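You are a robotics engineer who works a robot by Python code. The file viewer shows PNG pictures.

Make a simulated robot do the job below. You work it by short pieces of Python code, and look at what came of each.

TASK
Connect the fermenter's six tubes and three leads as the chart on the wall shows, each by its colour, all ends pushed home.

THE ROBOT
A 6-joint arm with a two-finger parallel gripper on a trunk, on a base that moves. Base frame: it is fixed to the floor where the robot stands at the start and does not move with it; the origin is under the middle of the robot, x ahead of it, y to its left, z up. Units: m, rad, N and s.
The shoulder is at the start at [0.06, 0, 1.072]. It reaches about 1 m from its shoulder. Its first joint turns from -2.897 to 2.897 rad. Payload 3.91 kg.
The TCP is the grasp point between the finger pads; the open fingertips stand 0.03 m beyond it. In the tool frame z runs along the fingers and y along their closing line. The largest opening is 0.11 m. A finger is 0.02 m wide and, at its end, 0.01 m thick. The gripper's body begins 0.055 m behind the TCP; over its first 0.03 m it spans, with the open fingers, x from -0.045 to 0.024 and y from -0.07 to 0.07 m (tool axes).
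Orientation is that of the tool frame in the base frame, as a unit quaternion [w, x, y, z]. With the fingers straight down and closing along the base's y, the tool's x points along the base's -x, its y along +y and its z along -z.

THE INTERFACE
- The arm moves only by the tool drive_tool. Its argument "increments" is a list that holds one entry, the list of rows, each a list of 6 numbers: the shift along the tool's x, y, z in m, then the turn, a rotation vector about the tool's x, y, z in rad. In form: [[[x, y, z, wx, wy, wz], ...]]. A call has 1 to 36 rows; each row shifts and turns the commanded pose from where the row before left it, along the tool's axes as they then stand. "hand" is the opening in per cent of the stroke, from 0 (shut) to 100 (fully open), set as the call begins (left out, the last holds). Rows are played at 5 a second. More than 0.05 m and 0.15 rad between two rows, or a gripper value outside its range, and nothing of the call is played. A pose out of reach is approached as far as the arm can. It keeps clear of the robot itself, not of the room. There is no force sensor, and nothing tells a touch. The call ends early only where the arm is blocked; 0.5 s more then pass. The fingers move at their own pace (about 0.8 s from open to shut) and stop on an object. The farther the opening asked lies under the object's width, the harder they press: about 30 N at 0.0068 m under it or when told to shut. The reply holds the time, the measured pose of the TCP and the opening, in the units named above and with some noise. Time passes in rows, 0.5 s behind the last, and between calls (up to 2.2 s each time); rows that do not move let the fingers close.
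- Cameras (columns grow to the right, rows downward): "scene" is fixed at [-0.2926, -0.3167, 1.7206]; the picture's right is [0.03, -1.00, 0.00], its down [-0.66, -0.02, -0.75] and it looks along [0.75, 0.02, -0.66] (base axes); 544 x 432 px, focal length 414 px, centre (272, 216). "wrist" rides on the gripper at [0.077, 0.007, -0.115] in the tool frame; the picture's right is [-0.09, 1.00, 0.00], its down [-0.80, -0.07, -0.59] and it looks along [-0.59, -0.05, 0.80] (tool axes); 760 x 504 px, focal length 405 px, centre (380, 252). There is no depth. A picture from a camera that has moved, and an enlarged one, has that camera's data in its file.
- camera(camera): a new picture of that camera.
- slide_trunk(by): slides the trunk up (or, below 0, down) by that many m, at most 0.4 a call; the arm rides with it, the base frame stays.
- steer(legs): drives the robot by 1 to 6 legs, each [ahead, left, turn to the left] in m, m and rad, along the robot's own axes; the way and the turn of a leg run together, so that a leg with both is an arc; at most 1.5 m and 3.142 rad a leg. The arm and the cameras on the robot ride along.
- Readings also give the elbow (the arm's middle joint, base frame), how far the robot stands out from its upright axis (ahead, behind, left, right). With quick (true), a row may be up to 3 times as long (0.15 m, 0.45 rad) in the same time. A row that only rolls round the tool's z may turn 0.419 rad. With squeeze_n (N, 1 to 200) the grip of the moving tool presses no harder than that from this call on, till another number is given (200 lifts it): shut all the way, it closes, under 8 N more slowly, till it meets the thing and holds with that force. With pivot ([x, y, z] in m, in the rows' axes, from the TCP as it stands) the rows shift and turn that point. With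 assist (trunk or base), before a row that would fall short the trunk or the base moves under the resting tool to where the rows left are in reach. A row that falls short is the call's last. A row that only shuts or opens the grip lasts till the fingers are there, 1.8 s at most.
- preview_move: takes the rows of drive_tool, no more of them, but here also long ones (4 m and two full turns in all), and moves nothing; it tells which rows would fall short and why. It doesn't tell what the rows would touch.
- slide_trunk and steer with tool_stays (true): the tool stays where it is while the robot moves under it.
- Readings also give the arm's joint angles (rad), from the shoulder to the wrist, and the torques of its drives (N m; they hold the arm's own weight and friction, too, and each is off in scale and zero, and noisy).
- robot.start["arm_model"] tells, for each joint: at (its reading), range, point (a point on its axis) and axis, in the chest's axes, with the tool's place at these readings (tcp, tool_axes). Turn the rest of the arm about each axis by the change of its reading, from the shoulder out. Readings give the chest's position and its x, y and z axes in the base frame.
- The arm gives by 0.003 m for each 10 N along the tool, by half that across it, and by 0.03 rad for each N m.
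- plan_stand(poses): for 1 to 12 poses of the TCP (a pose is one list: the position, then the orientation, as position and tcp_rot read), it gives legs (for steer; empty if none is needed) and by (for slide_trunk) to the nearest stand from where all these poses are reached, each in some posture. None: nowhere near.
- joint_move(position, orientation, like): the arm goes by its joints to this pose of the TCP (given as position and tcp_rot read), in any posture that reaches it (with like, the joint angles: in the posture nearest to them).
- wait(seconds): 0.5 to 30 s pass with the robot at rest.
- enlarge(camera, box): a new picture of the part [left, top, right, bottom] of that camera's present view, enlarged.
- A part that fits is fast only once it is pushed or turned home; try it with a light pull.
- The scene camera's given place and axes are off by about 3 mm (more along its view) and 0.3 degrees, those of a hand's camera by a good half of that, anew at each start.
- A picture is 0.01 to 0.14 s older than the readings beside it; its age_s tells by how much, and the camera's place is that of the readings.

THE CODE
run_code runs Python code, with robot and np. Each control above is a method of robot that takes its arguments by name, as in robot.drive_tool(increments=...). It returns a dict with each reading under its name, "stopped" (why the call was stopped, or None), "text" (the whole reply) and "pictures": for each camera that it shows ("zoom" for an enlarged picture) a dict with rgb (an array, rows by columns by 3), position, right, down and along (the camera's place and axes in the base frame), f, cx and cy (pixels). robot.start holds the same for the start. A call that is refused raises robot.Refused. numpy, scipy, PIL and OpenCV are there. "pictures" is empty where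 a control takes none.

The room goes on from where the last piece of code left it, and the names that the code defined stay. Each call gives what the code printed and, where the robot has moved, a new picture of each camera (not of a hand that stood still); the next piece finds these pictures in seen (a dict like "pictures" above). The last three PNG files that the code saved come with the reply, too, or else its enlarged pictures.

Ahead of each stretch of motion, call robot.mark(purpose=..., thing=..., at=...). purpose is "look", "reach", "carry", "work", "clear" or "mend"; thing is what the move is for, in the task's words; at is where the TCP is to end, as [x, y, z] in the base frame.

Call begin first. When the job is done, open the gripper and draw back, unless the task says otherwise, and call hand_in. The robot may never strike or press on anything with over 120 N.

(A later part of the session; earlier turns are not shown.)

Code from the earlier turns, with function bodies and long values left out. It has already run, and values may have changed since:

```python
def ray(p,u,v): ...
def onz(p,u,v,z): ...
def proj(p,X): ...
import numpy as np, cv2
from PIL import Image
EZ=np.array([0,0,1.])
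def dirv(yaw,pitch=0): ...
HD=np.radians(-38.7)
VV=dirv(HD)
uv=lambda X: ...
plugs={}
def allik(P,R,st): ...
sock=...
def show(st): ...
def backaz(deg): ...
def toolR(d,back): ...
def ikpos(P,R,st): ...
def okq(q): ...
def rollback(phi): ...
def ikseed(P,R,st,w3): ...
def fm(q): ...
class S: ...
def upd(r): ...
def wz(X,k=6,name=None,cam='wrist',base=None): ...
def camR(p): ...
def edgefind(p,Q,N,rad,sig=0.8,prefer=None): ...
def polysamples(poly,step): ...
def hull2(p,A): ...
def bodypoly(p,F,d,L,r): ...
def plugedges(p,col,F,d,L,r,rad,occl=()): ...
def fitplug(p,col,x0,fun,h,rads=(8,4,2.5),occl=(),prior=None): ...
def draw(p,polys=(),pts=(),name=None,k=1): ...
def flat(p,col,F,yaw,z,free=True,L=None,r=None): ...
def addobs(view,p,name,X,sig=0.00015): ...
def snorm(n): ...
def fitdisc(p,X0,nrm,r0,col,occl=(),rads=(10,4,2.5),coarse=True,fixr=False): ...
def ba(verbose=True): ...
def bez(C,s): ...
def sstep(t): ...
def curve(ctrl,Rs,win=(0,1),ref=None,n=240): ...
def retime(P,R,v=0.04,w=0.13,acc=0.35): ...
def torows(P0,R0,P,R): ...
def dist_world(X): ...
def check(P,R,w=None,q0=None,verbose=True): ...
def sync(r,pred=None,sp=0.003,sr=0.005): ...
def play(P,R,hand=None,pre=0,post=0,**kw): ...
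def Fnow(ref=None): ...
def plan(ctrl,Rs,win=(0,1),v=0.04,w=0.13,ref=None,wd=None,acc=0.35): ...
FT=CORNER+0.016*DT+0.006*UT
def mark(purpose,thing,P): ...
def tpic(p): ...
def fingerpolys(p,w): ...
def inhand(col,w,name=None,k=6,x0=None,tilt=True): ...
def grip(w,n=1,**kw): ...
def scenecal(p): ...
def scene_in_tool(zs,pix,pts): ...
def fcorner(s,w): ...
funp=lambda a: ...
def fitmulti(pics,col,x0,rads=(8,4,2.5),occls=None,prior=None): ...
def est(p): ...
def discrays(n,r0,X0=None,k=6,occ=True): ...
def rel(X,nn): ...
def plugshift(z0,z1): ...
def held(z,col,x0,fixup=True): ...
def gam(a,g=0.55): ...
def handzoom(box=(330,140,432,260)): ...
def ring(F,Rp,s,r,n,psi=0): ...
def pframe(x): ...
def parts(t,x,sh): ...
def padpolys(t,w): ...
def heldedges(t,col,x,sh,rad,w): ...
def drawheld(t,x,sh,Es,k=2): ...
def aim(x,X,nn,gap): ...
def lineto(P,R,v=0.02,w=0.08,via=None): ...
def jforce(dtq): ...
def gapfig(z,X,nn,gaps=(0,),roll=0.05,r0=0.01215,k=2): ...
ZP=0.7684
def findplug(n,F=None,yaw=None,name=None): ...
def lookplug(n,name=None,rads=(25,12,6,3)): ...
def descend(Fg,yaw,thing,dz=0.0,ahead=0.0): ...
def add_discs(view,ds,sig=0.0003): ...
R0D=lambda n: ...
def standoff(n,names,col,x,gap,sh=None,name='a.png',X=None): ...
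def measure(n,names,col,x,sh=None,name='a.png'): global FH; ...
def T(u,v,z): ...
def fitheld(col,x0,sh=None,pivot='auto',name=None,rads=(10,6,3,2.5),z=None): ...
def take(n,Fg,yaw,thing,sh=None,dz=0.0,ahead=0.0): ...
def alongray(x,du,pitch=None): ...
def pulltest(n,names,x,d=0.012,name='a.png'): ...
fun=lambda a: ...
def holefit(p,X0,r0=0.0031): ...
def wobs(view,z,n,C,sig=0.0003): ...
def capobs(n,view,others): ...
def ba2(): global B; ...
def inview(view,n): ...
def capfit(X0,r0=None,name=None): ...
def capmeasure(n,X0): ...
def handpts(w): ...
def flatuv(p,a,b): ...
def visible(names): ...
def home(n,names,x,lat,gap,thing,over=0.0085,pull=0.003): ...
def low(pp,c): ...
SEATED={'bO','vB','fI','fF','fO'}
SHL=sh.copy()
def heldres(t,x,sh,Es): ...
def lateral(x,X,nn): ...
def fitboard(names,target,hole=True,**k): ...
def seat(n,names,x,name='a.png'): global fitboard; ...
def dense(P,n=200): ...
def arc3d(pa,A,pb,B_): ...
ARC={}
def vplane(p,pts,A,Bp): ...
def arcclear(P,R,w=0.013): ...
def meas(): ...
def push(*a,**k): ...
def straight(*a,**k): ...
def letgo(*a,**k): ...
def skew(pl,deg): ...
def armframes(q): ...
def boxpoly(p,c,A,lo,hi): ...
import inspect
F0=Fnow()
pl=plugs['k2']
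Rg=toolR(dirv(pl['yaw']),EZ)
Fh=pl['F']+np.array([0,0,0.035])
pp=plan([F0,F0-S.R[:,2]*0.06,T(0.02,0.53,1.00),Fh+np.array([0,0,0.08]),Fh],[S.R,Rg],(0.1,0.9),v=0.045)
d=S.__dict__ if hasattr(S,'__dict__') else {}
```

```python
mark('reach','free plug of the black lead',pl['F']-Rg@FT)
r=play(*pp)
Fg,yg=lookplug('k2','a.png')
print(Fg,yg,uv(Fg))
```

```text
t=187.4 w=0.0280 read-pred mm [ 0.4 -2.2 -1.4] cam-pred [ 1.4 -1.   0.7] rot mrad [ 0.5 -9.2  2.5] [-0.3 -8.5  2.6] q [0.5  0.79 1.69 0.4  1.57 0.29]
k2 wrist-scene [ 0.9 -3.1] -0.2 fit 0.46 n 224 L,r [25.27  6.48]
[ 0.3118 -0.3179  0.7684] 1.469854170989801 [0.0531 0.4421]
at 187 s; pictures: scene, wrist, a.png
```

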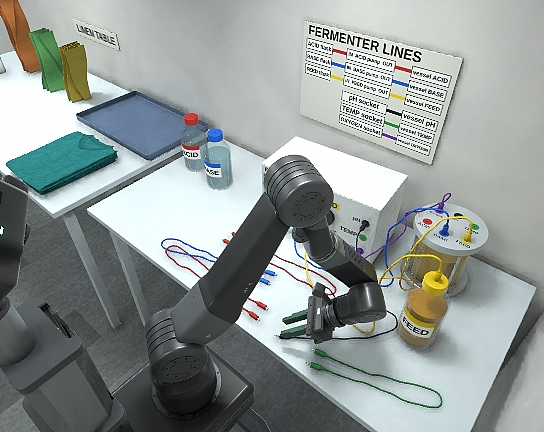

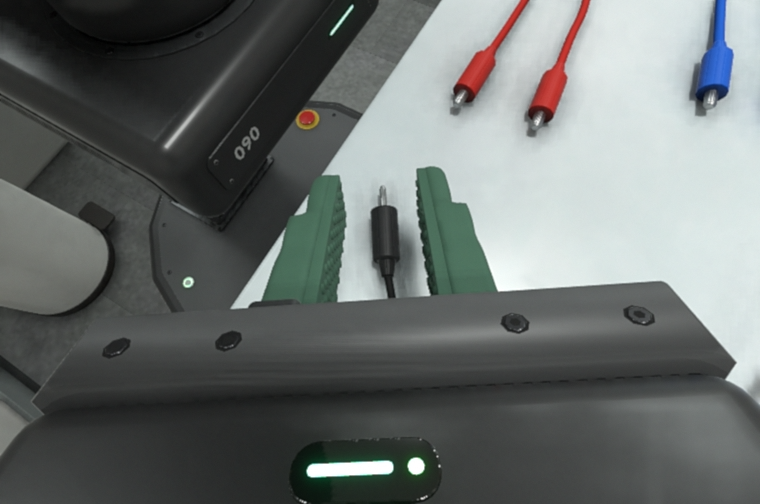

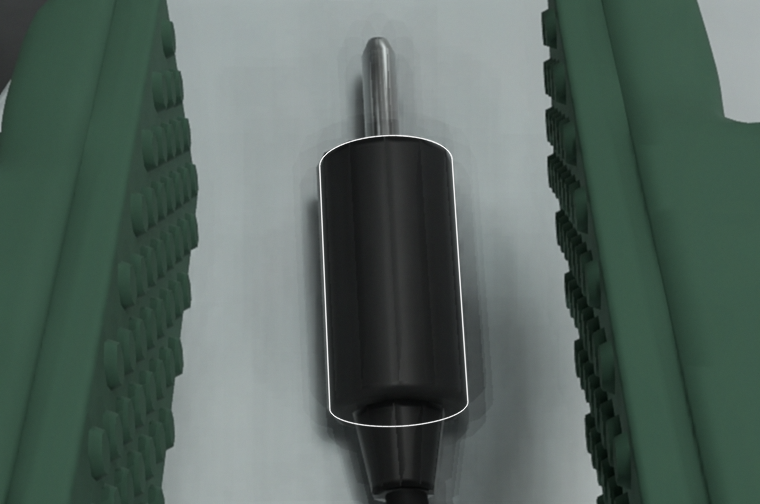

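```python
xg=take('k2',Fg,yg,'free plug of the black lead',SHL)
xg=fitheld('black',xg,SHL,name='b.png',rads=(3,2.5))
```

```text
rows 4 q end [0.5  0.87 1.68 0.4  1.49 0.27] margins [2.36 1.19 0.97 2.46 0.46 2.72] min|J6| 1.49 max step 0.03
  near: {'table': (0, 3, 'fing')}
  t=189.2 w=0.0280 read-pred mm [-0.7 -1.3  1. ] cam-pred [-0.1 -0.1 -1.1] rot mrad [-0.   6.1 -2.7] [ 1.3  6.5 -3.8] q [0.5  0.87 1.68 0.4  1.5  0.27]
  down at [ 0.3115 -0.3182  0.7684] tq [ -0.71 -19.35  -3.46  -0.1    0.96   0.16]
  held: ahead 0.95 side -0.17 up 0.40 yaw -9 pitch 6 roll -64 | tip up 0.47 pivot up 0.28 bias -0.42 res 0.54
  t=189.9 w=0.0117 read-pred mm [-0.1 -1.   1.5] cam-pred [ 0.4  0.2 -0.6] rot mrad [ 1.   3.9 -4.7] [ 2.2  4.4 -2.7] q [0.5  0.87 1.68 0.4  1.5  0.27]
  held: ahead 0.66 side -0.12 up 0.31 yaw -11 pitch -17 roll 67 | tip up 0.07 pivot up 0.67 bias -0.81 res 0.61
  held: ahead 0.63 side -0.12 up 0.36 yaw -11 pitch -17 roll 65 | tip up 0.13 pivot up 0.71 bias -0.84 res 0.63
at 190 s; pictures: scene, wrist, a.png, b.png
```

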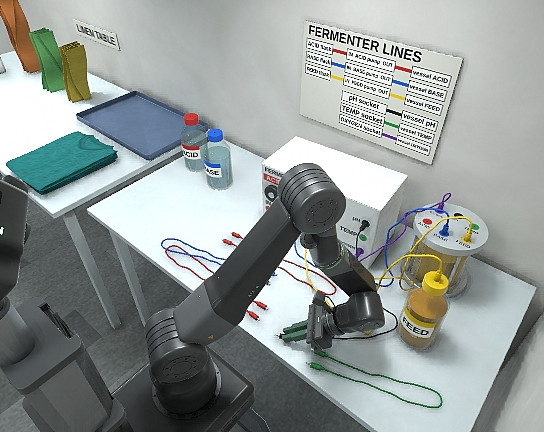

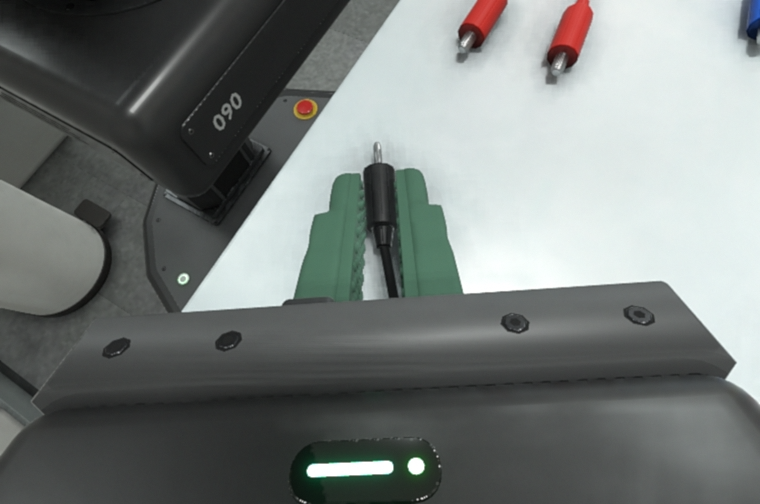

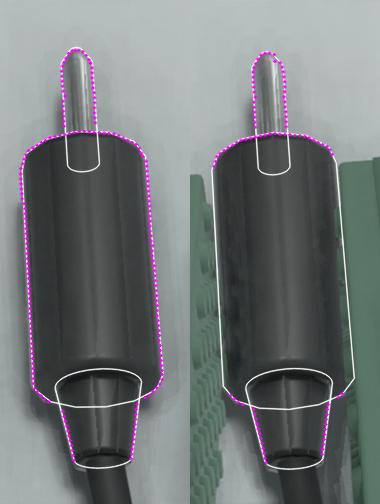

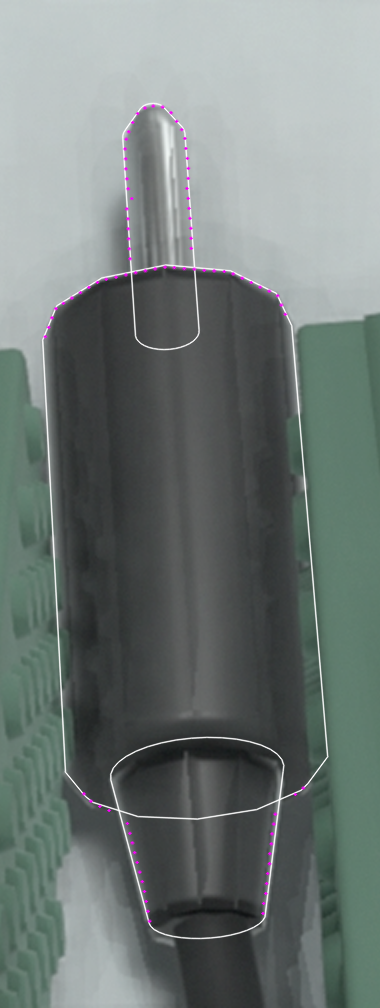

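```python
z=robot.enlarge(camera='scene',box=[365,180,505,291])['pictures']['zoom']
zl=z; im=z['rgb'].copy()
im=cv2.resize(im,None,fx=1.6,fy=1.6,interpolation=cv2.INTER_CUBIC)
pc=scenecal(z)
for k,A in ARC.items():
    for Xk in A[::2]:
        p=proj(pc,Xk); cv2.circle(im,(int(p[0]*1.6),int(p[1]*1.6)),1,(255,0,255),-1)
Image.fromarray(im).save('a.png')
for az in (-150,-135,-120,-110,-100,-90,-74,-60):
    Rv=toolR(-EZ,backaz(az)); P=sock['vP']-Rv@FT
    print(az); check([P,P+np.array([0,0,0.05])],[Rv,Rv],0.028,np.array([0.3,0.6,1.2,0.3,1.2,0.5])); print(arcclear([P,P+np.array([0,0,0.05])],[Rv,Rv],0.028))
```

```text
-150
rows 2 q end [ 0.18  1.07  0.35 -0.47  1.32  0.89] margins [2.68 0.98 0.31 2.37 0.69 2.04] min|J6| 1.19 max step 0.79
  near: {'unit': (35, 0, 'cam'), 'vessel': (5, 0, 'fing')}
{'b': (15, 0, 'body'), 'y': (41, 0, 'body'), 'yA': (209, 0, 'body')}
-135
rows 2 q end [ 0.22  0.99  0.5  -0.35  1.14  0.63] margins [2.65 1.06 0.47 2.49 0.86 2.32] min|J6| 1.02 max step 0.67
  near: {'unit': (48, 0, 'cam'), 'vessel': (5, 0, 'fing')}
{'b': (5, 0, 'body'), 'y': (24, 0, 'body'), 'yA': (187, 0, 'body')}
-120
rows 2 q end [ 0.26  0.94  0.55 -0.18  1.06  0.3 ] margins [2.6  1.1  0.52 2.67 0.95 2.67] min|J6| 0.93 max step 0.53
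  near: {'vessel': (5, 0, 'fing')}
{'b': (5, 0, 'cam'), 'y': (8, 0, 'body'), 'yA': (171, 0, 'body')}
-110
rows 2 q end [ 0.29  0.93  0.55 -0.04  1.05  0.07] margins [2.57 1.11 0.51 2.82 0.96 2.93] min|J6| 0.93 max step 0.54
  near: {'vessel': (5, 0, 'fing')}
{'b': (6, 0, 'cam'), 'y': (2, 0, 'body'), 'yA': (144, 0, 'cam')}
-100
rows 2 q end [ 0.33  0.94  0.51  0.1   1.09 -0.17] margins [2.53 1.1  0.47 2.76 0.92 2.82] min|J6| 0.97 max step 0.69
  near: {'vessel': (5, 0, 'fing')}
{'b': (11, 0, 'cam'), 'y': (4, 0, 'body'), 'yA': (121, 0, 'cam')}
-90
rows 2 q end [ 0.36  0.96  0.44  0.22  1.16 -0.39] margins [2.5  1.08 0.41 2.63 0.84 2.58] min|J6| 1.04 max step 0.92
  near: {'vessel': (5, 0, 'fing')}
{'b': (18, 0, 'cam'), 'y': (10, 0, 'cam'), 'yA': (107, 0, 'cam')}
-74
rows 2 q end [ 0.41  1.04  0.27  0.38  1.35 -0.69] margins [2.45 1.02 0.23 2.46 0.65 2.26] min|J6| 1.23 max step 1.24
  near: {'vessel': (5, 0, 'fing')}
{'b': (10, 0, 'body'), 'y': (13, 0, 'cam'), 'yA': (104, 0, 'cam')}
-60
rows 2 q end [ 0.45  1.17 -0.01  0.49  1.6  -0.86] margins [ 2.41  0.89 -0.05  2.37  0.41  2.06] min|J6| 1.45 max step 1.44
  near: {'vessel': (5, 0, 'fing')}
{'b': (5, 0, 'body'), 'y': (14, 0, 'body'), 'yA': (115, 0, 'cam')}
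at 190 s; pictures: a.png
```

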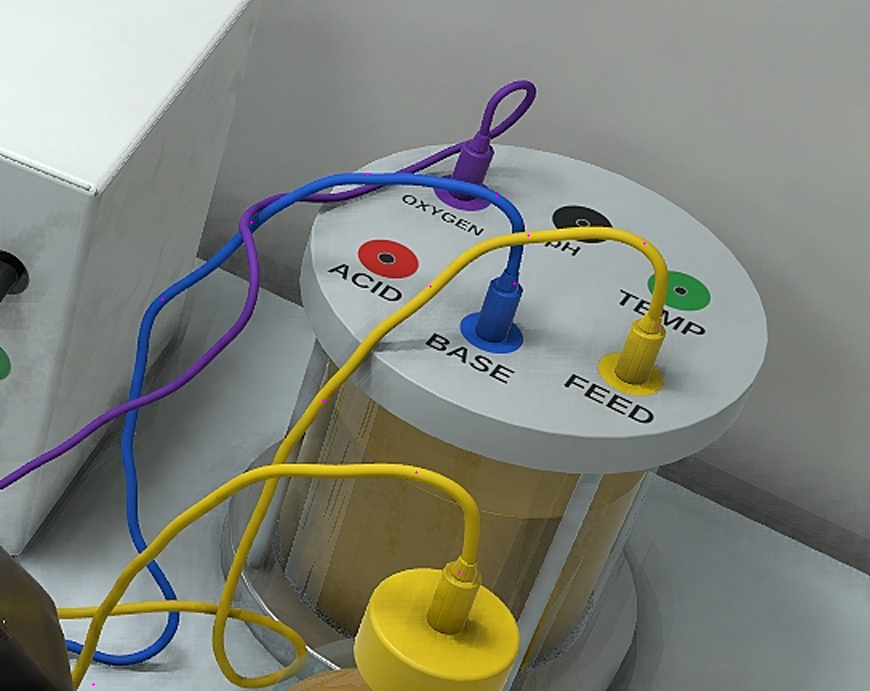

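```python
def densify(A,step=0.002):
    s=np.r_[0,np.cumsum(np.linalg.norm(np.diff(A,axis=0),axis=1))]
    t=np.arange(0,s[-1],step); return np.stack([np.interp(t,s,A[:,i]) for i in range(3)],1)
def occl(n,az,gap,extra=()):
    Rv=toolR(-EZ,backaz(az)); P=sock[n]+EZ*gap-Rv@FT; c=P+Rv@S.c
    pts=[densify(A) for A in ARC.values()]
    for m in SEATED:
        if m[0]=='v': pts.append(sock[m]+np.outer(np.linspace(0,0.035,18),EZ))
    pts=np.vstack(pts); out=[]
    for Xt in (sock[n],sock[n]+EZ*(gap+0.012)):
        d=Xt-c; L=np.linalg.norm(d); d=d/L; a=(pts-c)@d; m=(a>0.005)&(a<L-0.01)
        pr=np.linalg.norm((pts-c)-np.outer(a,d),axis=1)
        out.append(np.min((pr[m]-0.003)/a[m]*L)*1000)
    return np.round(out).astype(int)
for az in (-150,-135,-125,-118,-110,-104,-100,-90,-80,-74,-68):
    print(az,[tuple(occl('vP',az,g)) for g in (0.06,0.045,0.0185,0.0)])
```

```text
-150 [(np.int64(17), np.int64(65)), (np.int64(14), np.int64(51)), (np.int64(12), np.int64(25)), (np.int64(12), np.int64(12))]
-135 [(np.int64(30), np.int64(65)), (np.int64(29), np.int64(54)), (np.int64(30), np.int64(35)), (np.int64(30), np.int64(30))]
-125 [(np.int64(38), np.int64(65)), (np.int64(38), np.int64(55)), (np.int64(38), np.int64(41)), (np.int64(39), np.int64(39))]
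-118 [(np.int64(43), np.int64(65)), (np.int64(43), np.int64(56)), (np.int64(43), np.int64(44)), (np.int64(24), np.int64(31))]
-110 [(np.int64(47), np.int64(64)), (np.int64(47), np.int64(56)), (np.int64(11), np.int64(31)), (np.int64(8), np.int64(-1))]
-104 [(np.int64(45), np.int64(95)), (np.int64(33), np.int64(56)), (np.int64(-7), np.int64(18)), (np.int64(32), np.int64(20))]
-100 [(np.int64(41), np.int64(93)), (np.int64(26), np.int64(56)), (np.int64(-7), np.int64(14)), (np.int64(27), np.int64(19))]
-90 [(np.int64(47), np.int64(96)), (np.int64(37), np.int64(75)), (np.int64(12), np.int64(32)), (np.int64(-14), np.int64(-6))]
-80 [(np.int64(42), np.int64(91)), (np.int64(28), np.int64(67)), (np.int64(-8), np.int64(11)), (np.int64(39), np.int64(27))]
-74 [(np.int64(35), np.int64(88)), (np.int64(19), np.int64(63)), (np.int64(5), np.int64(1)), (np.int64(51), np.int64(38))]
-68 [(np.int64(33), np.int64(86)), (np.int64(18), np.int64(62)), (np.int64(4), np.int64(4)), (np.int64(36), np.int64(28))]
at 190 s; pictures: none, as the robot has not moved
```

```python
Rv=toolR(-EZ,backaz(-117)); Fv=sock['vP']+EZ*0.06
F0=Fnow()
pp=plan([F0,F0+np.array([0,0,0.12]),T(0.06,0.55,1.06),T(0.17,0.74,1.19),Fv+EZ*0.13,Fv],[S.R,Rv],(0.05,0.8),v=0.045)
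low(pp,2); print(arcclear(*pp,0.013))
```

```text
rows 21 q end [ 0.27  0.94  0.53 -0.13  1.08  0.23] margins [2.36 1.12 0.44 2.46 0.35 2.57] min|J6| 1.08 max step 0.15
  near: {'table': (15, 0, 'fing')}
[(((0.05), (0.44)), (0.78)), (((0.06), (0.47)), (0.85)), (((0.07), (0.5)), (0.92)), (((0.09), (0.55)), (0.98)), (((0.1), (0.6)), (1.02)), (((0.13), (0.66)), (1.06)), (((0.16), (0.73)), (1.1)), (((0.2), (0.81)), (1.12)), (((0.24), (0.89)), (1.11)), (((0.26), (0.95)), (1.06)), (((0.27), (0.96)), (1.02))]
{'b': (55, 20, 'cam'), 'y': (48, 20, 'body'), 'yA': (51, 4, 'body')}
at 190 s; pictures: scene, wrist
```

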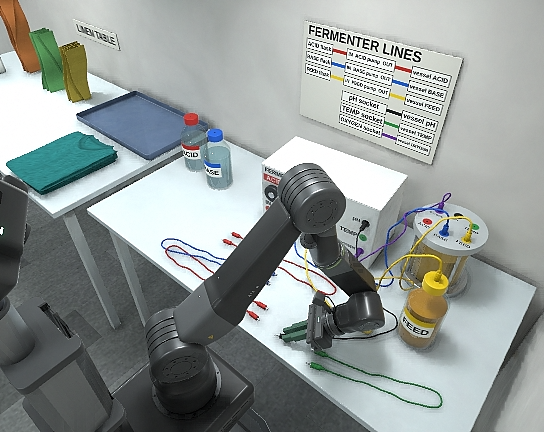

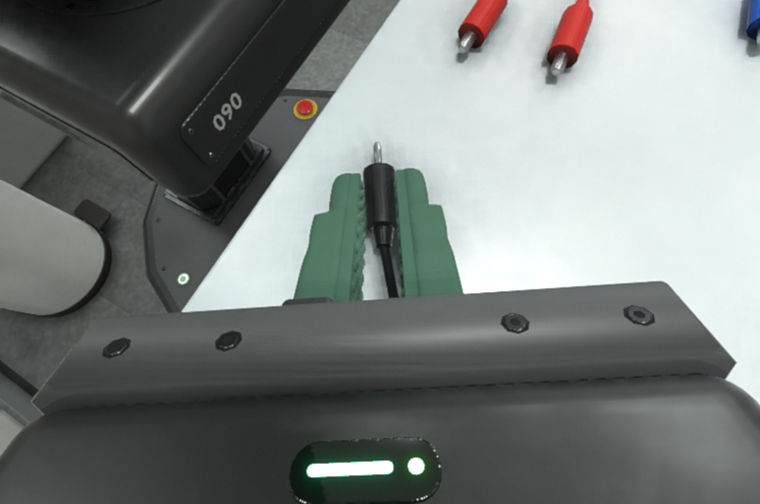

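```python
mark('carry','black lead plug to the vessel pH port',pp[0][-1])
r=play(*pp)
xh=fitheld('black',xg,SHL,name='b.png')
FH=pframe(xh)[0]
X,_=fitboard([],'vP'); print(X-sock['vP'])
```

```text
t=194.6 w=0.0117 read-pred mm [-0.3  0.3 -0.3] cam-pred [ 0.1  0.4 -0.5] rot mrad [2.  0.7 3.3] [3.3 1.3 2.8] q [ 0.27  0.93  0.53 -0.13  1.08  0.22]
  held: ahead 0.38 side -0.02 up 0.74 yaw -6 pitch -4 roll 56 | tip up 0.69 pivot up 0.83 bias -0.13 res 0.12
  board ['vP', 'vT'] shift [ 0.7  0.2 -0.5] rot [-1.  2. -0.] rms 0.11
  ring off side 0.29 up -0.56 r 2.60 n 60 res 0.03
[ 0.0012 -0.0002 -0.0005]
at 195 s; pictures: scene, wrist, b.png
```

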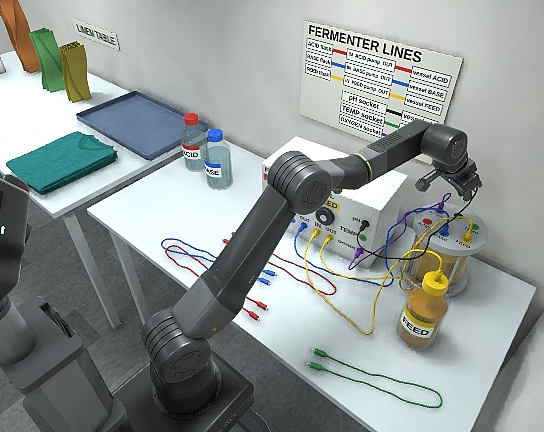

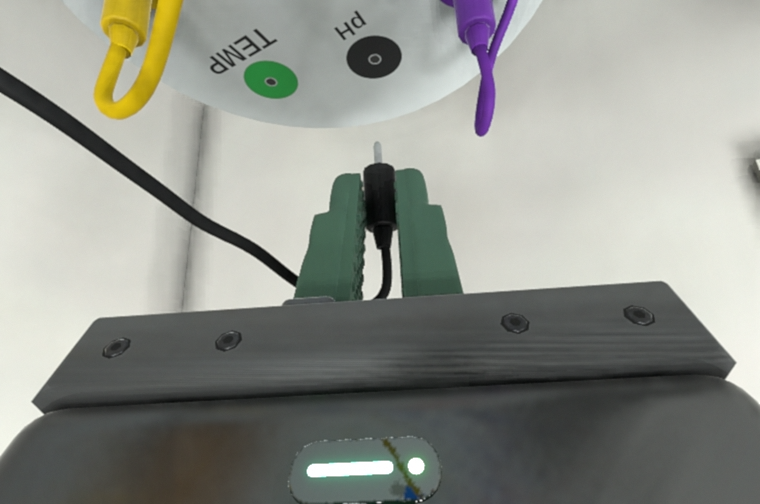

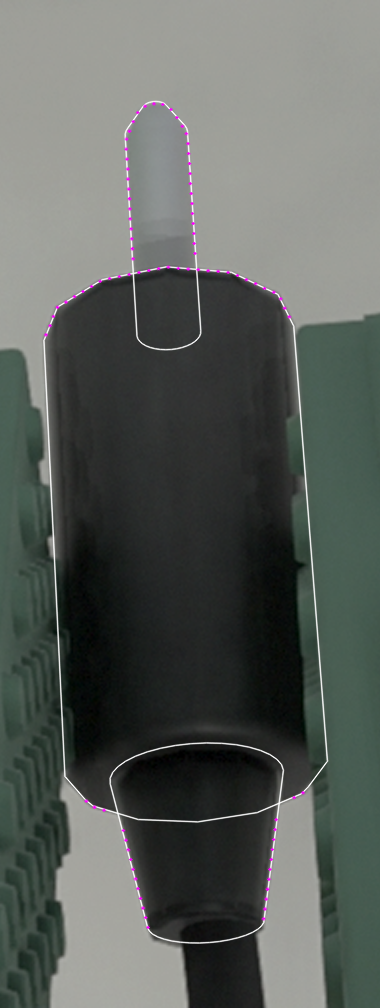

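```python
xh=alongray(xh,-0.0006); FH=pframe(xh)[0]
xm,X,lat,gap=standoff('vP',[],'black',xh,0.0185,SHL,X=X)
print(xm,lat,gap)
```

```text
rows 5 q end [ 0.27  0.94  0.62 -0.13  0.98  0.24] margins [2.59 1.12 0.51 2.73 0.94 2.76] min|J6| 0.98 max step 0.03
  near: {'vessel': (23, 4, 'fing')}
  t=196.2 w=0.0117 read-pred mm [ 1.2  1.2 -0.8] cam-pred [ 0.6  1.1 -1.5] rot mrad [-4.2  4.2  0.3] [-2.9  4.5  1.4] q [ 0.27  0.94  0.63 -0.14  0.98  0.24]
  held: ahead 0.38 side -0.00 up 0.78 yaw -5 pitch -0 roll 52 | tip up 0.78 pivot up 0.79 bias -0.17 res 0.20
  board ['vF', 'vO', 'vP', 'vT'] shift [ 0.5  0.4 -0.3] rot [-1. -3. -2.] rms 0.12
  ring off side 0.28 up -0.55 r 2.57 n 45 res 0.03
  tip off: side -0.79 up -0.77  gap 17.92  tilt 4 mrad tq [ -0.14 -27.55 -10.78  -1.    -0.52   0.12]
[ 0.0004 -0.      0.0008 -0.0049 -0.0003  0.0522] [-0.0004 -0.001   0.    ] 0.017924999717229495
at 196 s; pictures: scene, wrist, a.png
```

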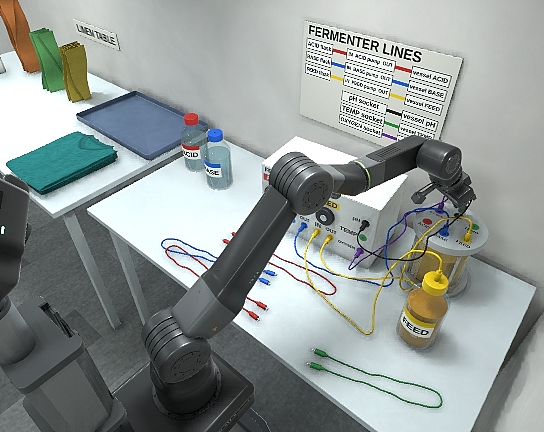

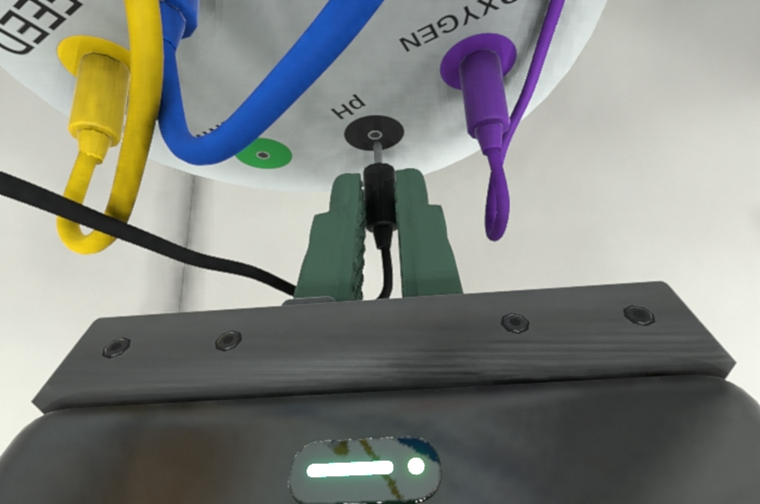

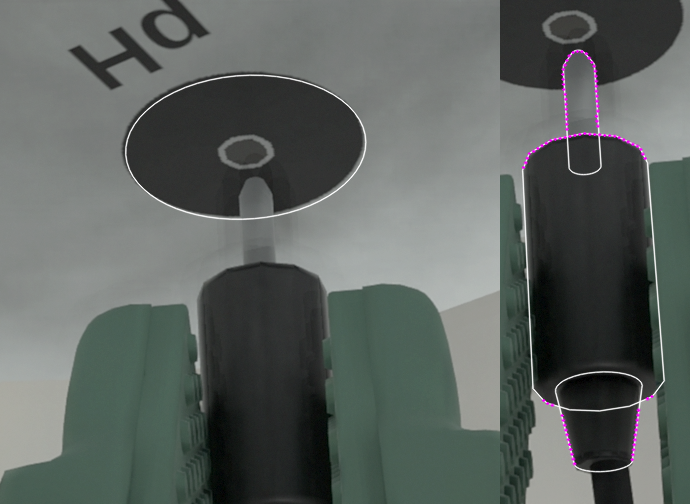

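```python
xh=alongray(xm,-0.0006); lat,gap=lateral(xh,X,snorm('vP')); print(lat,gap)
ok=home('vP',[],xh,lat,gap,'black lead plug in the vessel pH port',over=0.008)
print(ok)
```

```text
[-0.0006 -0.0005  0.    ] 0.01757739522123314
  t=198.0 w=0.0117 read-pred mm [ 0.8 -0.4  8.2] cam-pred [0.3 1.7 8. ] rot mrad [-13.1  -5.2   1.4] [-13.3  -5.6  -0.4] q [ 0.27  0.95  0.68 -0.14  0.91  0.25]
  board ['vF', 'vO', 'vT'] shift [ 1.4  0.3 -0.2] rot [-4. -1.  1.] rms 0.12
  unslipped gap 0.33 side -0.27 up 0.24 | force along 12.3 [  0.8  -0.  -12.3]
  t=198.9 w=0.0117 read-pred mm [  0.1  -0.9 -11.7] cam-pred [  0.2   1.  -11.7] rot mrad [23.7  9.9  1.1] [23.2  8.4 -1.2] q [ 0.27  0.96  0.65 -0.13  0.95  0.24]
  board ['vF', 'vO', 'vP'] shift [ 1.3  1.  -1.3] rot [-1. -0. -1.] rms 0.08
  unslipped gap 0.56 side -0.30 up 0.08 | force along -3.5 [ 1.6 -3.3  3.5]
  hand moved back -0.4 mm
True
at 199 s; pictures: scene, wrist, a.png
```

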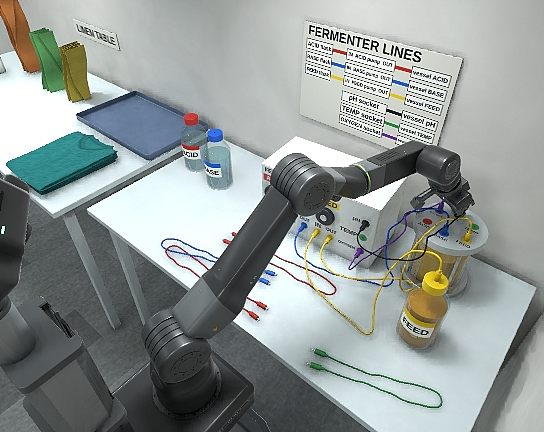

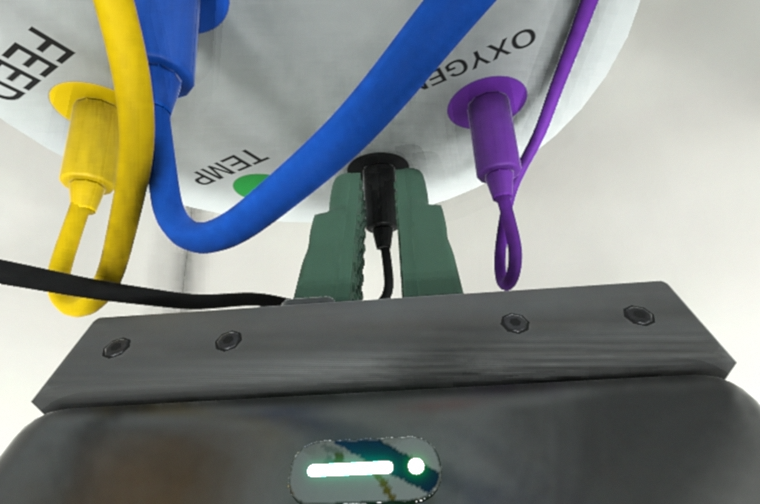

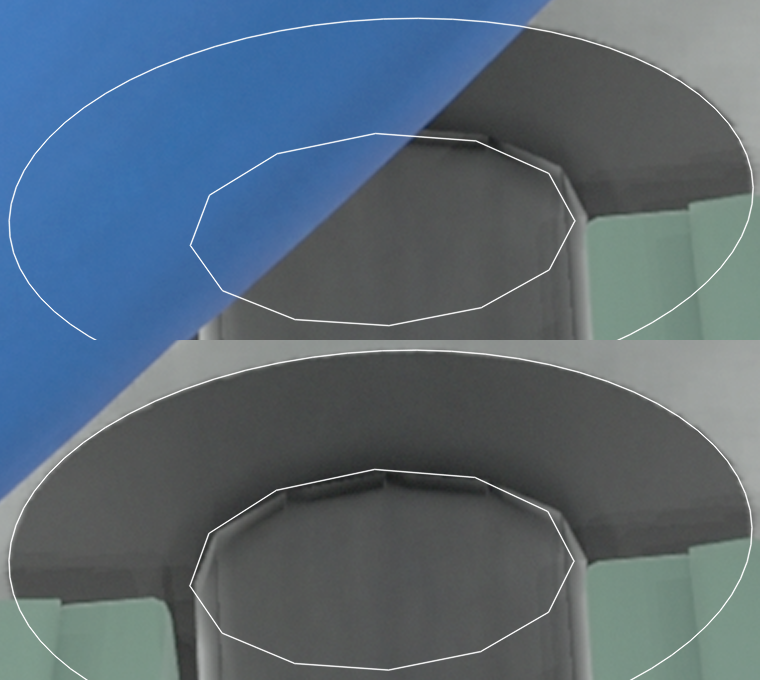

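```python
SEATED.add('vP')
letgo('black lead plug in the vessel pH port',0.07)
for n in ('g1','g2'):
    findplug(n,name=n+'.png')
z=robot.enlarge(camera='scene',box=[365,170,505,281])['pictures']['zoom']
Image.fromarray(cv2.resize(z['rgb'],None,fx=1.6,fy=1.6,interpolation=cv2.INTER_CUBIC)).save('a.png')
```

```text
t=200.6 w=0.0279 read-pred mm [-0.3  0.3  5.3] cam-pred [-0.6 -0.8  3.9] rot mrad [-9.8 -7.8 -0. ] [-8.2 -6.   0.3] q [ 0.26  0.82  0.74 -0.13  0.99  0.25]
g1 moved [0.3 0.2] -5.4 uv [0.148  0.4653] yaw 65.5 fit 0.08 0.08
g2 moved [0. 0.] -0.1 uv [0.1618 0.4276] yaw 70.9 fit 0.08 0.09
at 201 s; pictures: scene, wrist, g1.png, g2.png, a.png
```

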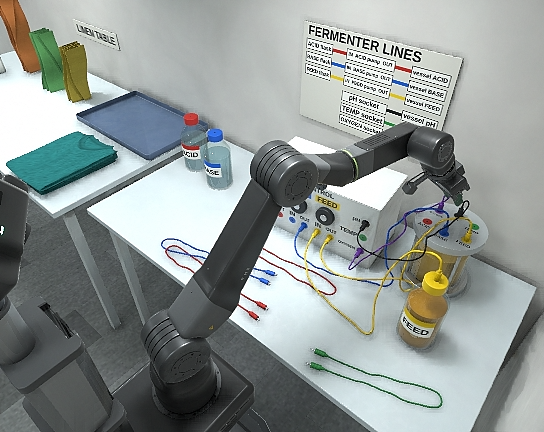

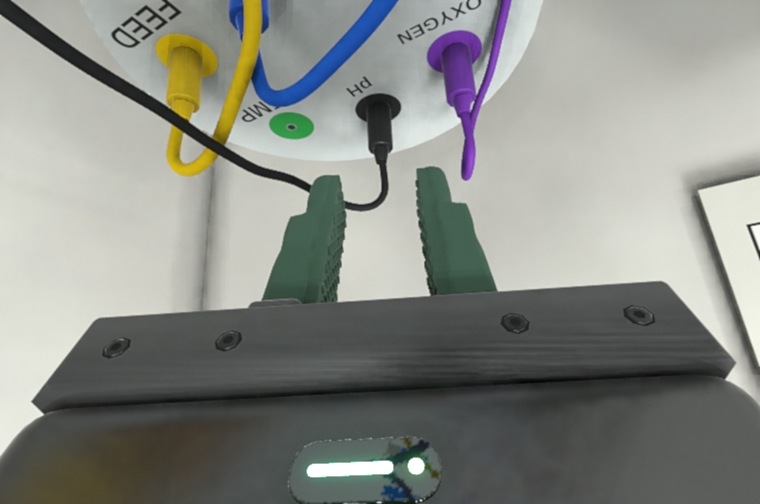

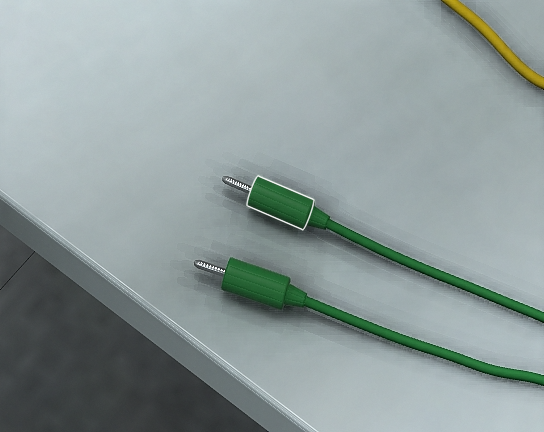

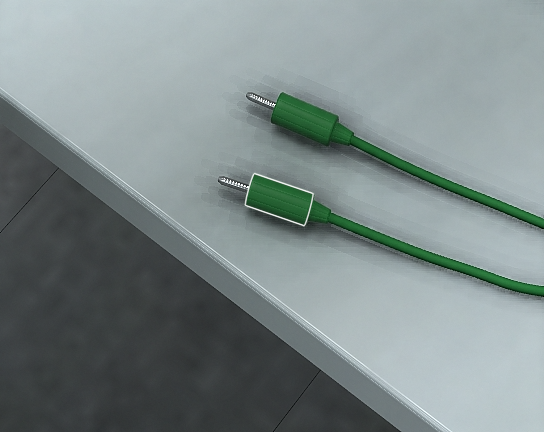

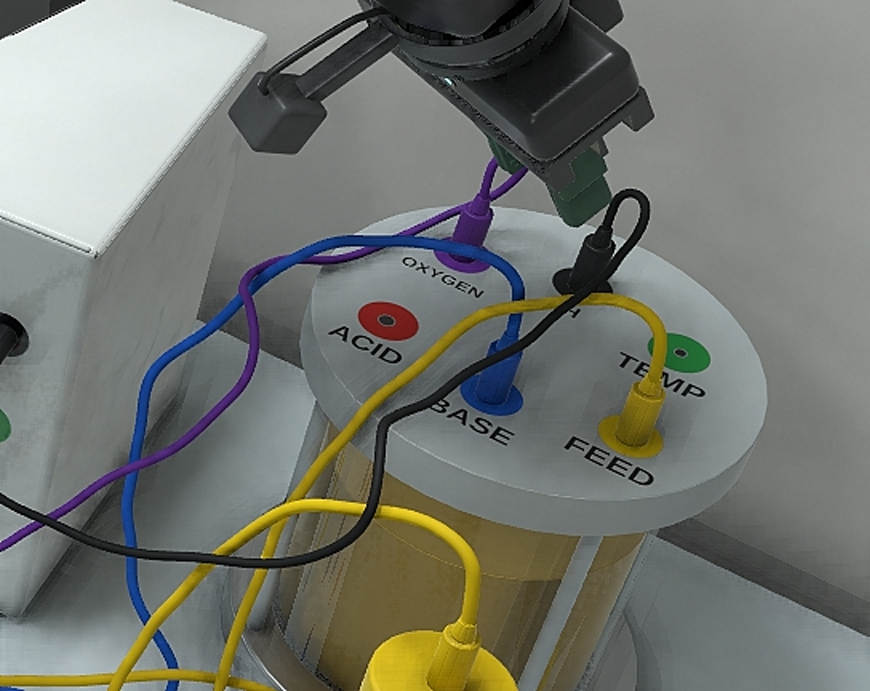

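```python
pl=plugs['g1']; Rg=toolR(dirv(pl['yaw']),EZ); Fh=pl['F']+np.array([0,0,0.035])
F0=Fnow(); print(uv(F0),F0)
pp=plan([F0,F0+EZ*0.10-S.R[:,2]*0.03,T(0.15,0.70,1.22),T(0.09,0.44,1.05),Fh+np.array([0,0,0.08]),Fh],[S.R,Rg],(0.2,0.92),v=0.048)
low(pp,2); print(arcclear(*pp,0.028))
check([pl['F']-Rg@FT],[Rg],0.028,np.array([0.6,0.9,1.5,0.6,1.5,0.5])); print(arcclear([pl['F']-Rg@FT],[Rg],0.028))
```

```text
[0.2484 0.9245] [ 0.5662 -0.7719  1.0239]
rows 20 q end [0.77 0.86 1.49 0.45 1.66 0.39] margins [2.1  1.2  0.69 2.4  0.22 2.52] min|J6| 1.02 max step 0.11
  near: {'table': (35, 19, 'fing'), 'fF': (23, 19, 'arm')}
[(((0.25), (0.92)), (1.04)), (((0.22), (0.86)), (1.09)), (((0.19), (0.78)), (1.11)), (((0.17), (0.7)), (1.11)), (((0.15), (0.63)), (1.08)), (((0.14), (0.58)), (1.05)), (((0.14), (0.54)), (1.01)), (((0.13), (0.5)), (0.96)), (((0.14), (0.47)), (0.88)), (((0.15), (0.47)), (0.82))]
{'b': (38, 0, 'fing'), 'y': (42, 0, 'fing'), 'yA': (12, 14, 'body')}
rows 1 q end [0.77 0.93 1.49 0.45 1.6  0.36] margins [2.1  1.13 1.16 2.41 0.41 2.65] min|J6| 1.60 max step 0.17
  near: {'table': (0, 0, 'fing'), 'fF': (17, 0, 'arm')}
{'b': (288, 0, 'body'), 'y': (253, 0, 'body'), 'yA': (43, 0, 'body')}
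at 201 s; pictures: scene, wrist
```

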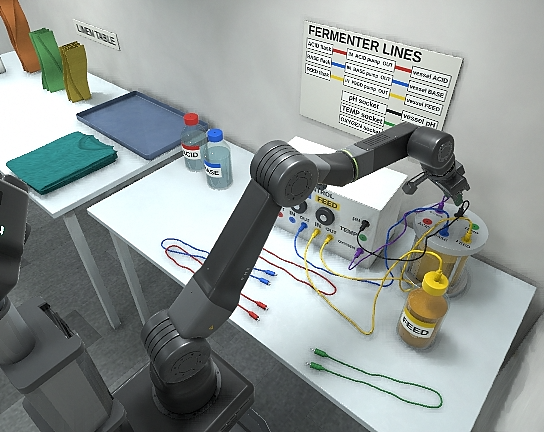

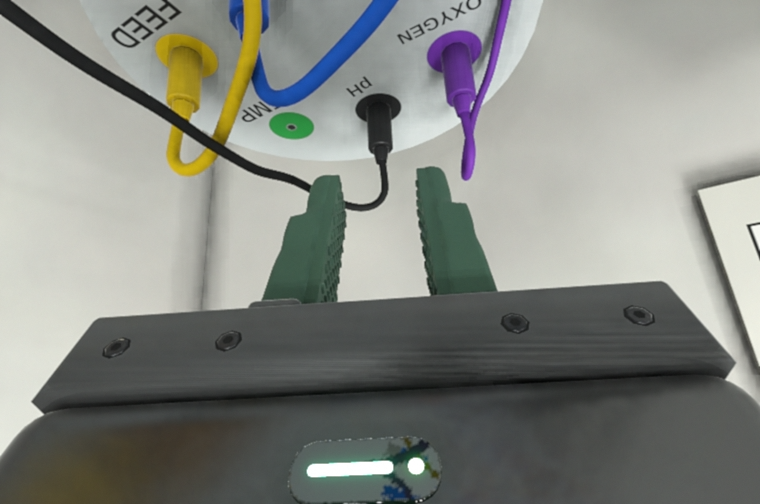

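```python
pp=plan([F0,F0+EZ*0.11-S.R[:,2]*0.03,T(0.14,0.68,1.24),T(0.07,0.38,1.07),Fh+np.array([0,0,0.08])-0.015*VV,Fh],[S.R,Rg],(0.2,0.94),v=0.048)
ac=arcclear(*pp,0.028); print(ac)
assert ac['yA'][0]>15
mark('reach','plug of the green lead',pl['F']-Rg@FT)
r=play(*pp)
Fg,yg=lookplug('g1','a.png')
print(Fg,yg,uv(Fg))
```

```text
rows 20 q end [0.77 0.86 1.49 0.45 1.66 0.39] margins [2.09 1.2  0.69 2.41 0.25 2.55] min|J6| 1.02 max step 0.13
  near: {'table': (35, 19, 'fing'), 'fF': (23, 19, 'arm')}
{'b': (39, 0, 'fing'), 'y': (42, 0, 'fing'), 'yA': (40, 15, 'body')}
  t=205.0 w=0.0279 read-pred mm [ 0.8  0.1 -1.2] cam-pred [-0.1  1.7 -1.4] rot mrad [-3.9 -1.8  0.8] [-2.9  0.4 -0.5] q [0.76 0.86 1.5  0.45 1.65 0.38]
g1 wrist-scene [ 0.3 -2.5] -0.1 fit 0.33 n 226 L,r [25.17  6.55]
[ 0.2709 -0.4089  0.7684] 1.1407263513449288 [0.1497 0.4671]
at 205 s; pictures: scene, wrist, a.png
```

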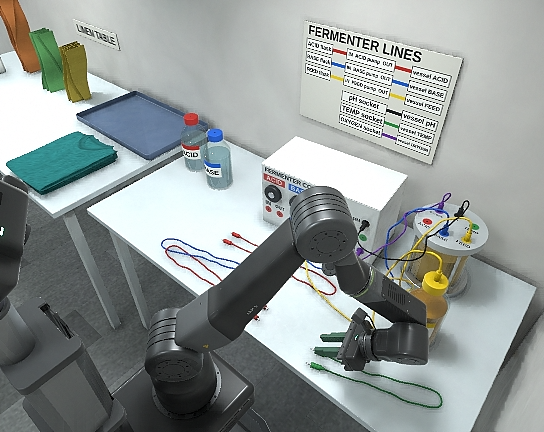

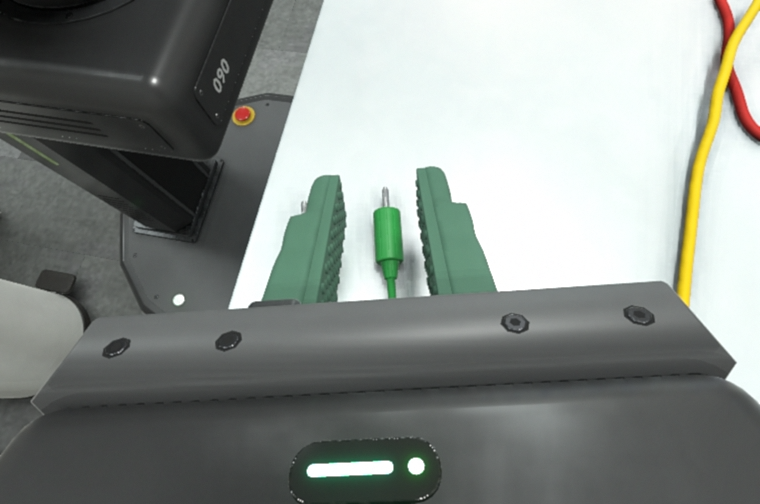

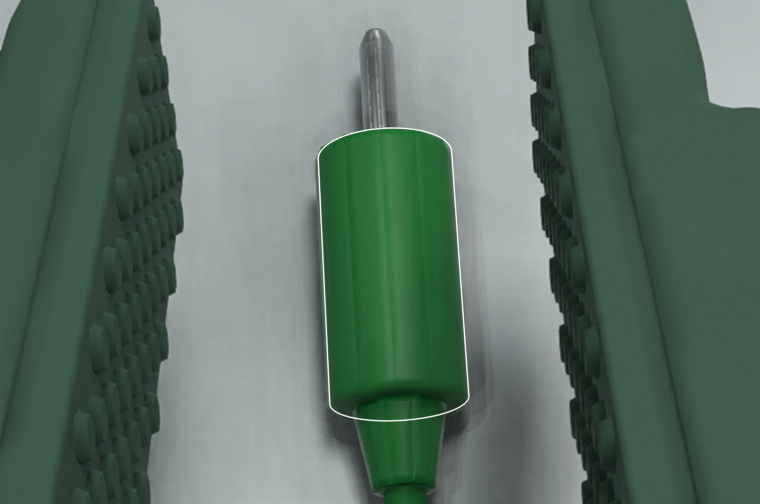

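```python
def take2(n,Fg,yaw,thing,sh=None,w=0.024,**k):
    global play
    p0=play; st={'first':True}
    def p1(P,R,hand=None,**kw):
        if st['first'] and hand is None: hand=w
        st['first']=False
        return p0(P,R,hand=hand,**kw)
    play=p1
    try: return take(n,Fg,yaw,thing,sh,**k)
    finally: play=p0
xg=take2('g1',Fg,yg,'plug of the green lead',SHL)
xg=fitheld('green',xg,SHL,name='b.png',rads=(3,2.5))
```

```text
rows 4 q end [0.77 0.93 1.49 0.45 1.59 0.36] margins [2.1  1.13 1.15 2.41 0.37 2.62] min|J6| 1.59 max step 0.03
  near: {'table': (0, 3, 'fing'), 'fF': (16, 3, 'arm')}
  t=206.1 w=0.0239 read-pred mm [-0.8 -1.4  0.3] cam-pred [ 0.  -0.4  0.4] rot mrad [ 0.9 -0.7 -7.4] [ 1.2 -2.1 -6.1] q [0.77 0.93 1.49 0.45 1.6  0.36]
  down at [ 0.2708 -0.4094  0.7686] tq [ -0.29 -21.91  -4.17  -0.15   0.79   0.12]
  held: ahead -0.32 side -0.42 up 0.03 yaw -13 pitch 4 roll -122 | tip up 0.09 pivot up -0.06 bias -0.44 res 0.60
  t=206.9 w=0.0120 read-pred mm [-0.6 -0.9 -0.3] cam-pred [ 0.2  0.1 -0.3] rot mrad [ 1.5 -1.7 -5.6] [ 1.8 -1.7 -3.8] q [0.77 0.93 1.48 0.45 1.6  0.36]
  held: ahead -0.06 side 0.01 up 0.66 yaw -2 pitch -2 roll -10 | tip up 0.63 pivot up 0.71 bias -0.67 res 0.47
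  held: ahead -0.06 side 0.01 up 0.67 yaw -2 pitch -2 roll -11 | tip up 0.64 pivot up 0.72 bias -0.67 res 0.47
at 207 s; pictures: scene, wrist, a.png, b.png
```

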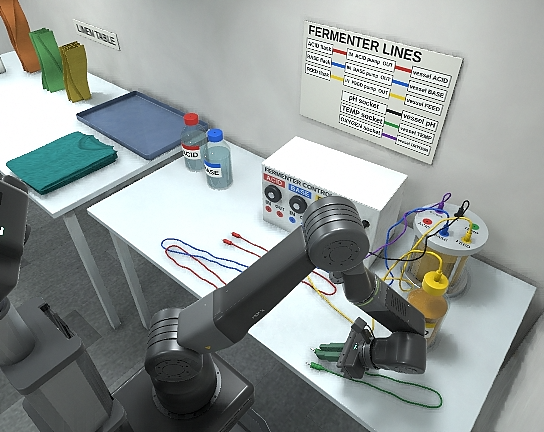

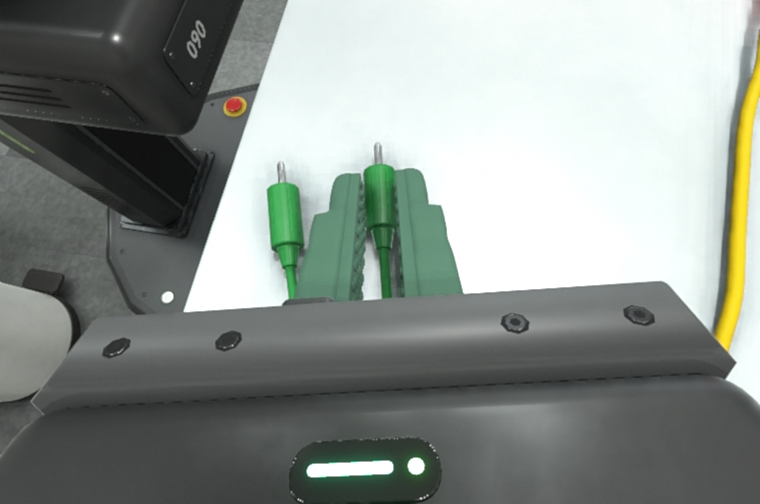

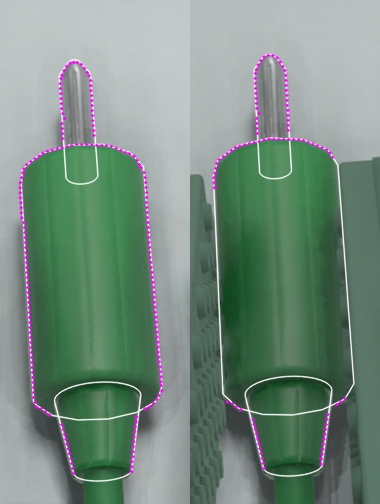

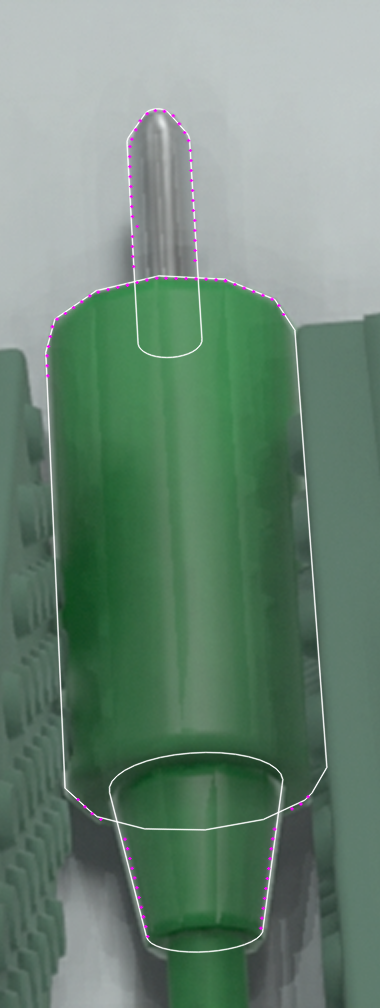

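```python
sc=scenecal(seen['scene']) if 'scene' in seen else None
z=robot.enlarge(camera='scene',box=[290,310,450,432])['pictures']['zoom']; zc_=scenecal(z)
Image.fromarray(z['rgb']).save('a.png')
def tuv(px,p=sc,h=0.765): 
    d=ray(p,px) if True else None
    return d
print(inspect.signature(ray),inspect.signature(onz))
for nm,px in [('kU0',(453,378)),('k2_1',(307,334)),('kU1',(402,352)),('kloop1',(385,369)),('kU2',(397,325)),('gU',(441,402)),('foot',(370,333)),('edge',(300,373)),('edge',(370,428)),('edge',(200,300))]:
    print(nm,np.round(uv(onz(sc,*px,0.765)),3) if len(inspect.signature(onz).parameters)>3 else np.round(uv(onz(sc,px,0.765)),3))
```

```text
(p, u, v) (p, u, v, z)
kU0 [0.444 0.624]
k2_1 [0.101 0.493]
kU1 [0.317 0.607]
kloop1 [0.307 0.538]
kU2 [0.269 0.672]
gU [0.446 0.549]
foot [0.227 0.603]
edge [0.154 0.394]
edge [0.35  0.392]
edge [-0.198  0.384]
at 207 s; pictures: a.png
```

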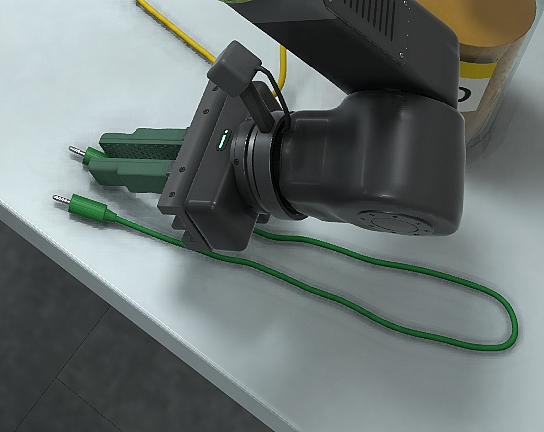

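```python
for px in [(2,201),(290,426),(517,325)]: print(np.round(uv(onz(zc_,*px,0.762)),3))
for (u_,v_,yw) in [(0.142,0.535,92),(0.142,0.535,85),(0.14,0.53,88),(0.142,0.535,80)]:
    Rg=toolR(dirv(HD+np.radians(yw)),EZ); P=T(u_,v_,ZP)-Rg@FT
    print(u_,v_,yw); check([P],[Rg],0.024,S.q); print(arcclear([P],[Rg],0.024))
```

```text
[0.121 0.399]
[0.361 0.397]
[0.446 0.556]
0.142 0.535 92
rows 1 q end [0.74 0.95 1.42 0.62 1.56 0.53] margins [2.12 1.11 1.24 2.24 0.44 2.48] min|J6| 1.56 max step 0.17
  near: {'table': (0, 0, 'fing'), 'fF': (-10, 0, 'arm')}
{'b': (235, 0, 'body'), 'y': (207, 0, 'body'), 'yA': (-4, 0, 'body')}
0.142 0.535 85
rows 1 q end [0.78 0.92 1.46 0.68 1.51 0.56] margins [2.08 1.14 1.19 2.18 0.5  2.44] min|J6| 1.51 max step 0.23
  near: {'table': (0, 0, 'fing'), 'fF': (14, 0, 'arm')}
{'b': (245, 0, 'body'), 'y': (218, 0, 'body'), 'yA': (6, 0, 'body')}
0.14 0.53 88
rows 1 q end [0.77 0.93 1.46 0.66 1.53 0.54] margins [2.1  1.13 1.2  2.21 0.48 2.47] min|J6| 1.53 max step 0.20
  near: {'table': (0, 0, 'fing'), 'fF': (9, 0, 'arm')}
{'b': (245, 0, 'body'), 'y': (218, 0, 'body'), 'yA': (6, 0, 'body')}
0.142 0.535 80
rows 1 q end [0.8  0.91 1.5  0.73 1.47 0.58] margins [2.06 1.15 1.16 2.13 0.54 2.43] min|J6| 1.47 max step 0.27
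  near: {'table': (0, 0, 'fing'), 'fF': (31, 0, 'arm')}
{'b': (252, 0, 'body'), 'y': (224, 0, 'body'), 'yA': (13, 0, 'body')}
at 207 s; pictures: none, as the robot has not moved
```

```python
F0=Fnow(); Rg=toolR(dirv(HD+np.radians(80)),EZ); Fp=T(0.142,0.538,F0[2]+0.0005)
pp=plan([F0,F0+EZ*0.025,Fp+EZ*0.025,Fp],[S.R,Rg],(0.0,0.8),v=0.035)
print(arcclear(*pp,0.013)); low(pp,1)
pl=plugs['g2']; R2=toolR(dirv(pl['yaw']),EZ); check([pl['F']-R2@FT],[R2],0.024,S.q)
```

```text
rows 6 q end [0.8  0.91 1.49 0.73 1.47 0.58] margins [2.04 1.14 1.13 2.13 0.41 2.41] min|J6| 1.47 max step 0.08
  near: {'table': (1, 5, 'fing'), 'fF': (21, 0, 'arm')}
{'b': (249, 5, 'body'), 'y': (221, 5, 'body'), 'yA': (10, 5, 'body')}
[(((0.15), (0.47)), (0.77)), (((0.15), (0.48)), (0.78)), (((0.15), (0.49)), (0.79)), (((0.14), (0.51)), (0.79)), (((0.14), (0.53)), (0.78)), (((0.14), (0.54)), (0.77))]
rows 1 q end [0.8  0.92 1.53 0.35 1.6  0.27] margins [2.06 1.13 1.12 2.52 0.41 2.74] min|J6| 1.60 max step 0.11
  near: {'table': (0, 0, 'fing'), 'fF': (36, 0, 'arm')}
at 207 s; pictures: scene, wrist
```

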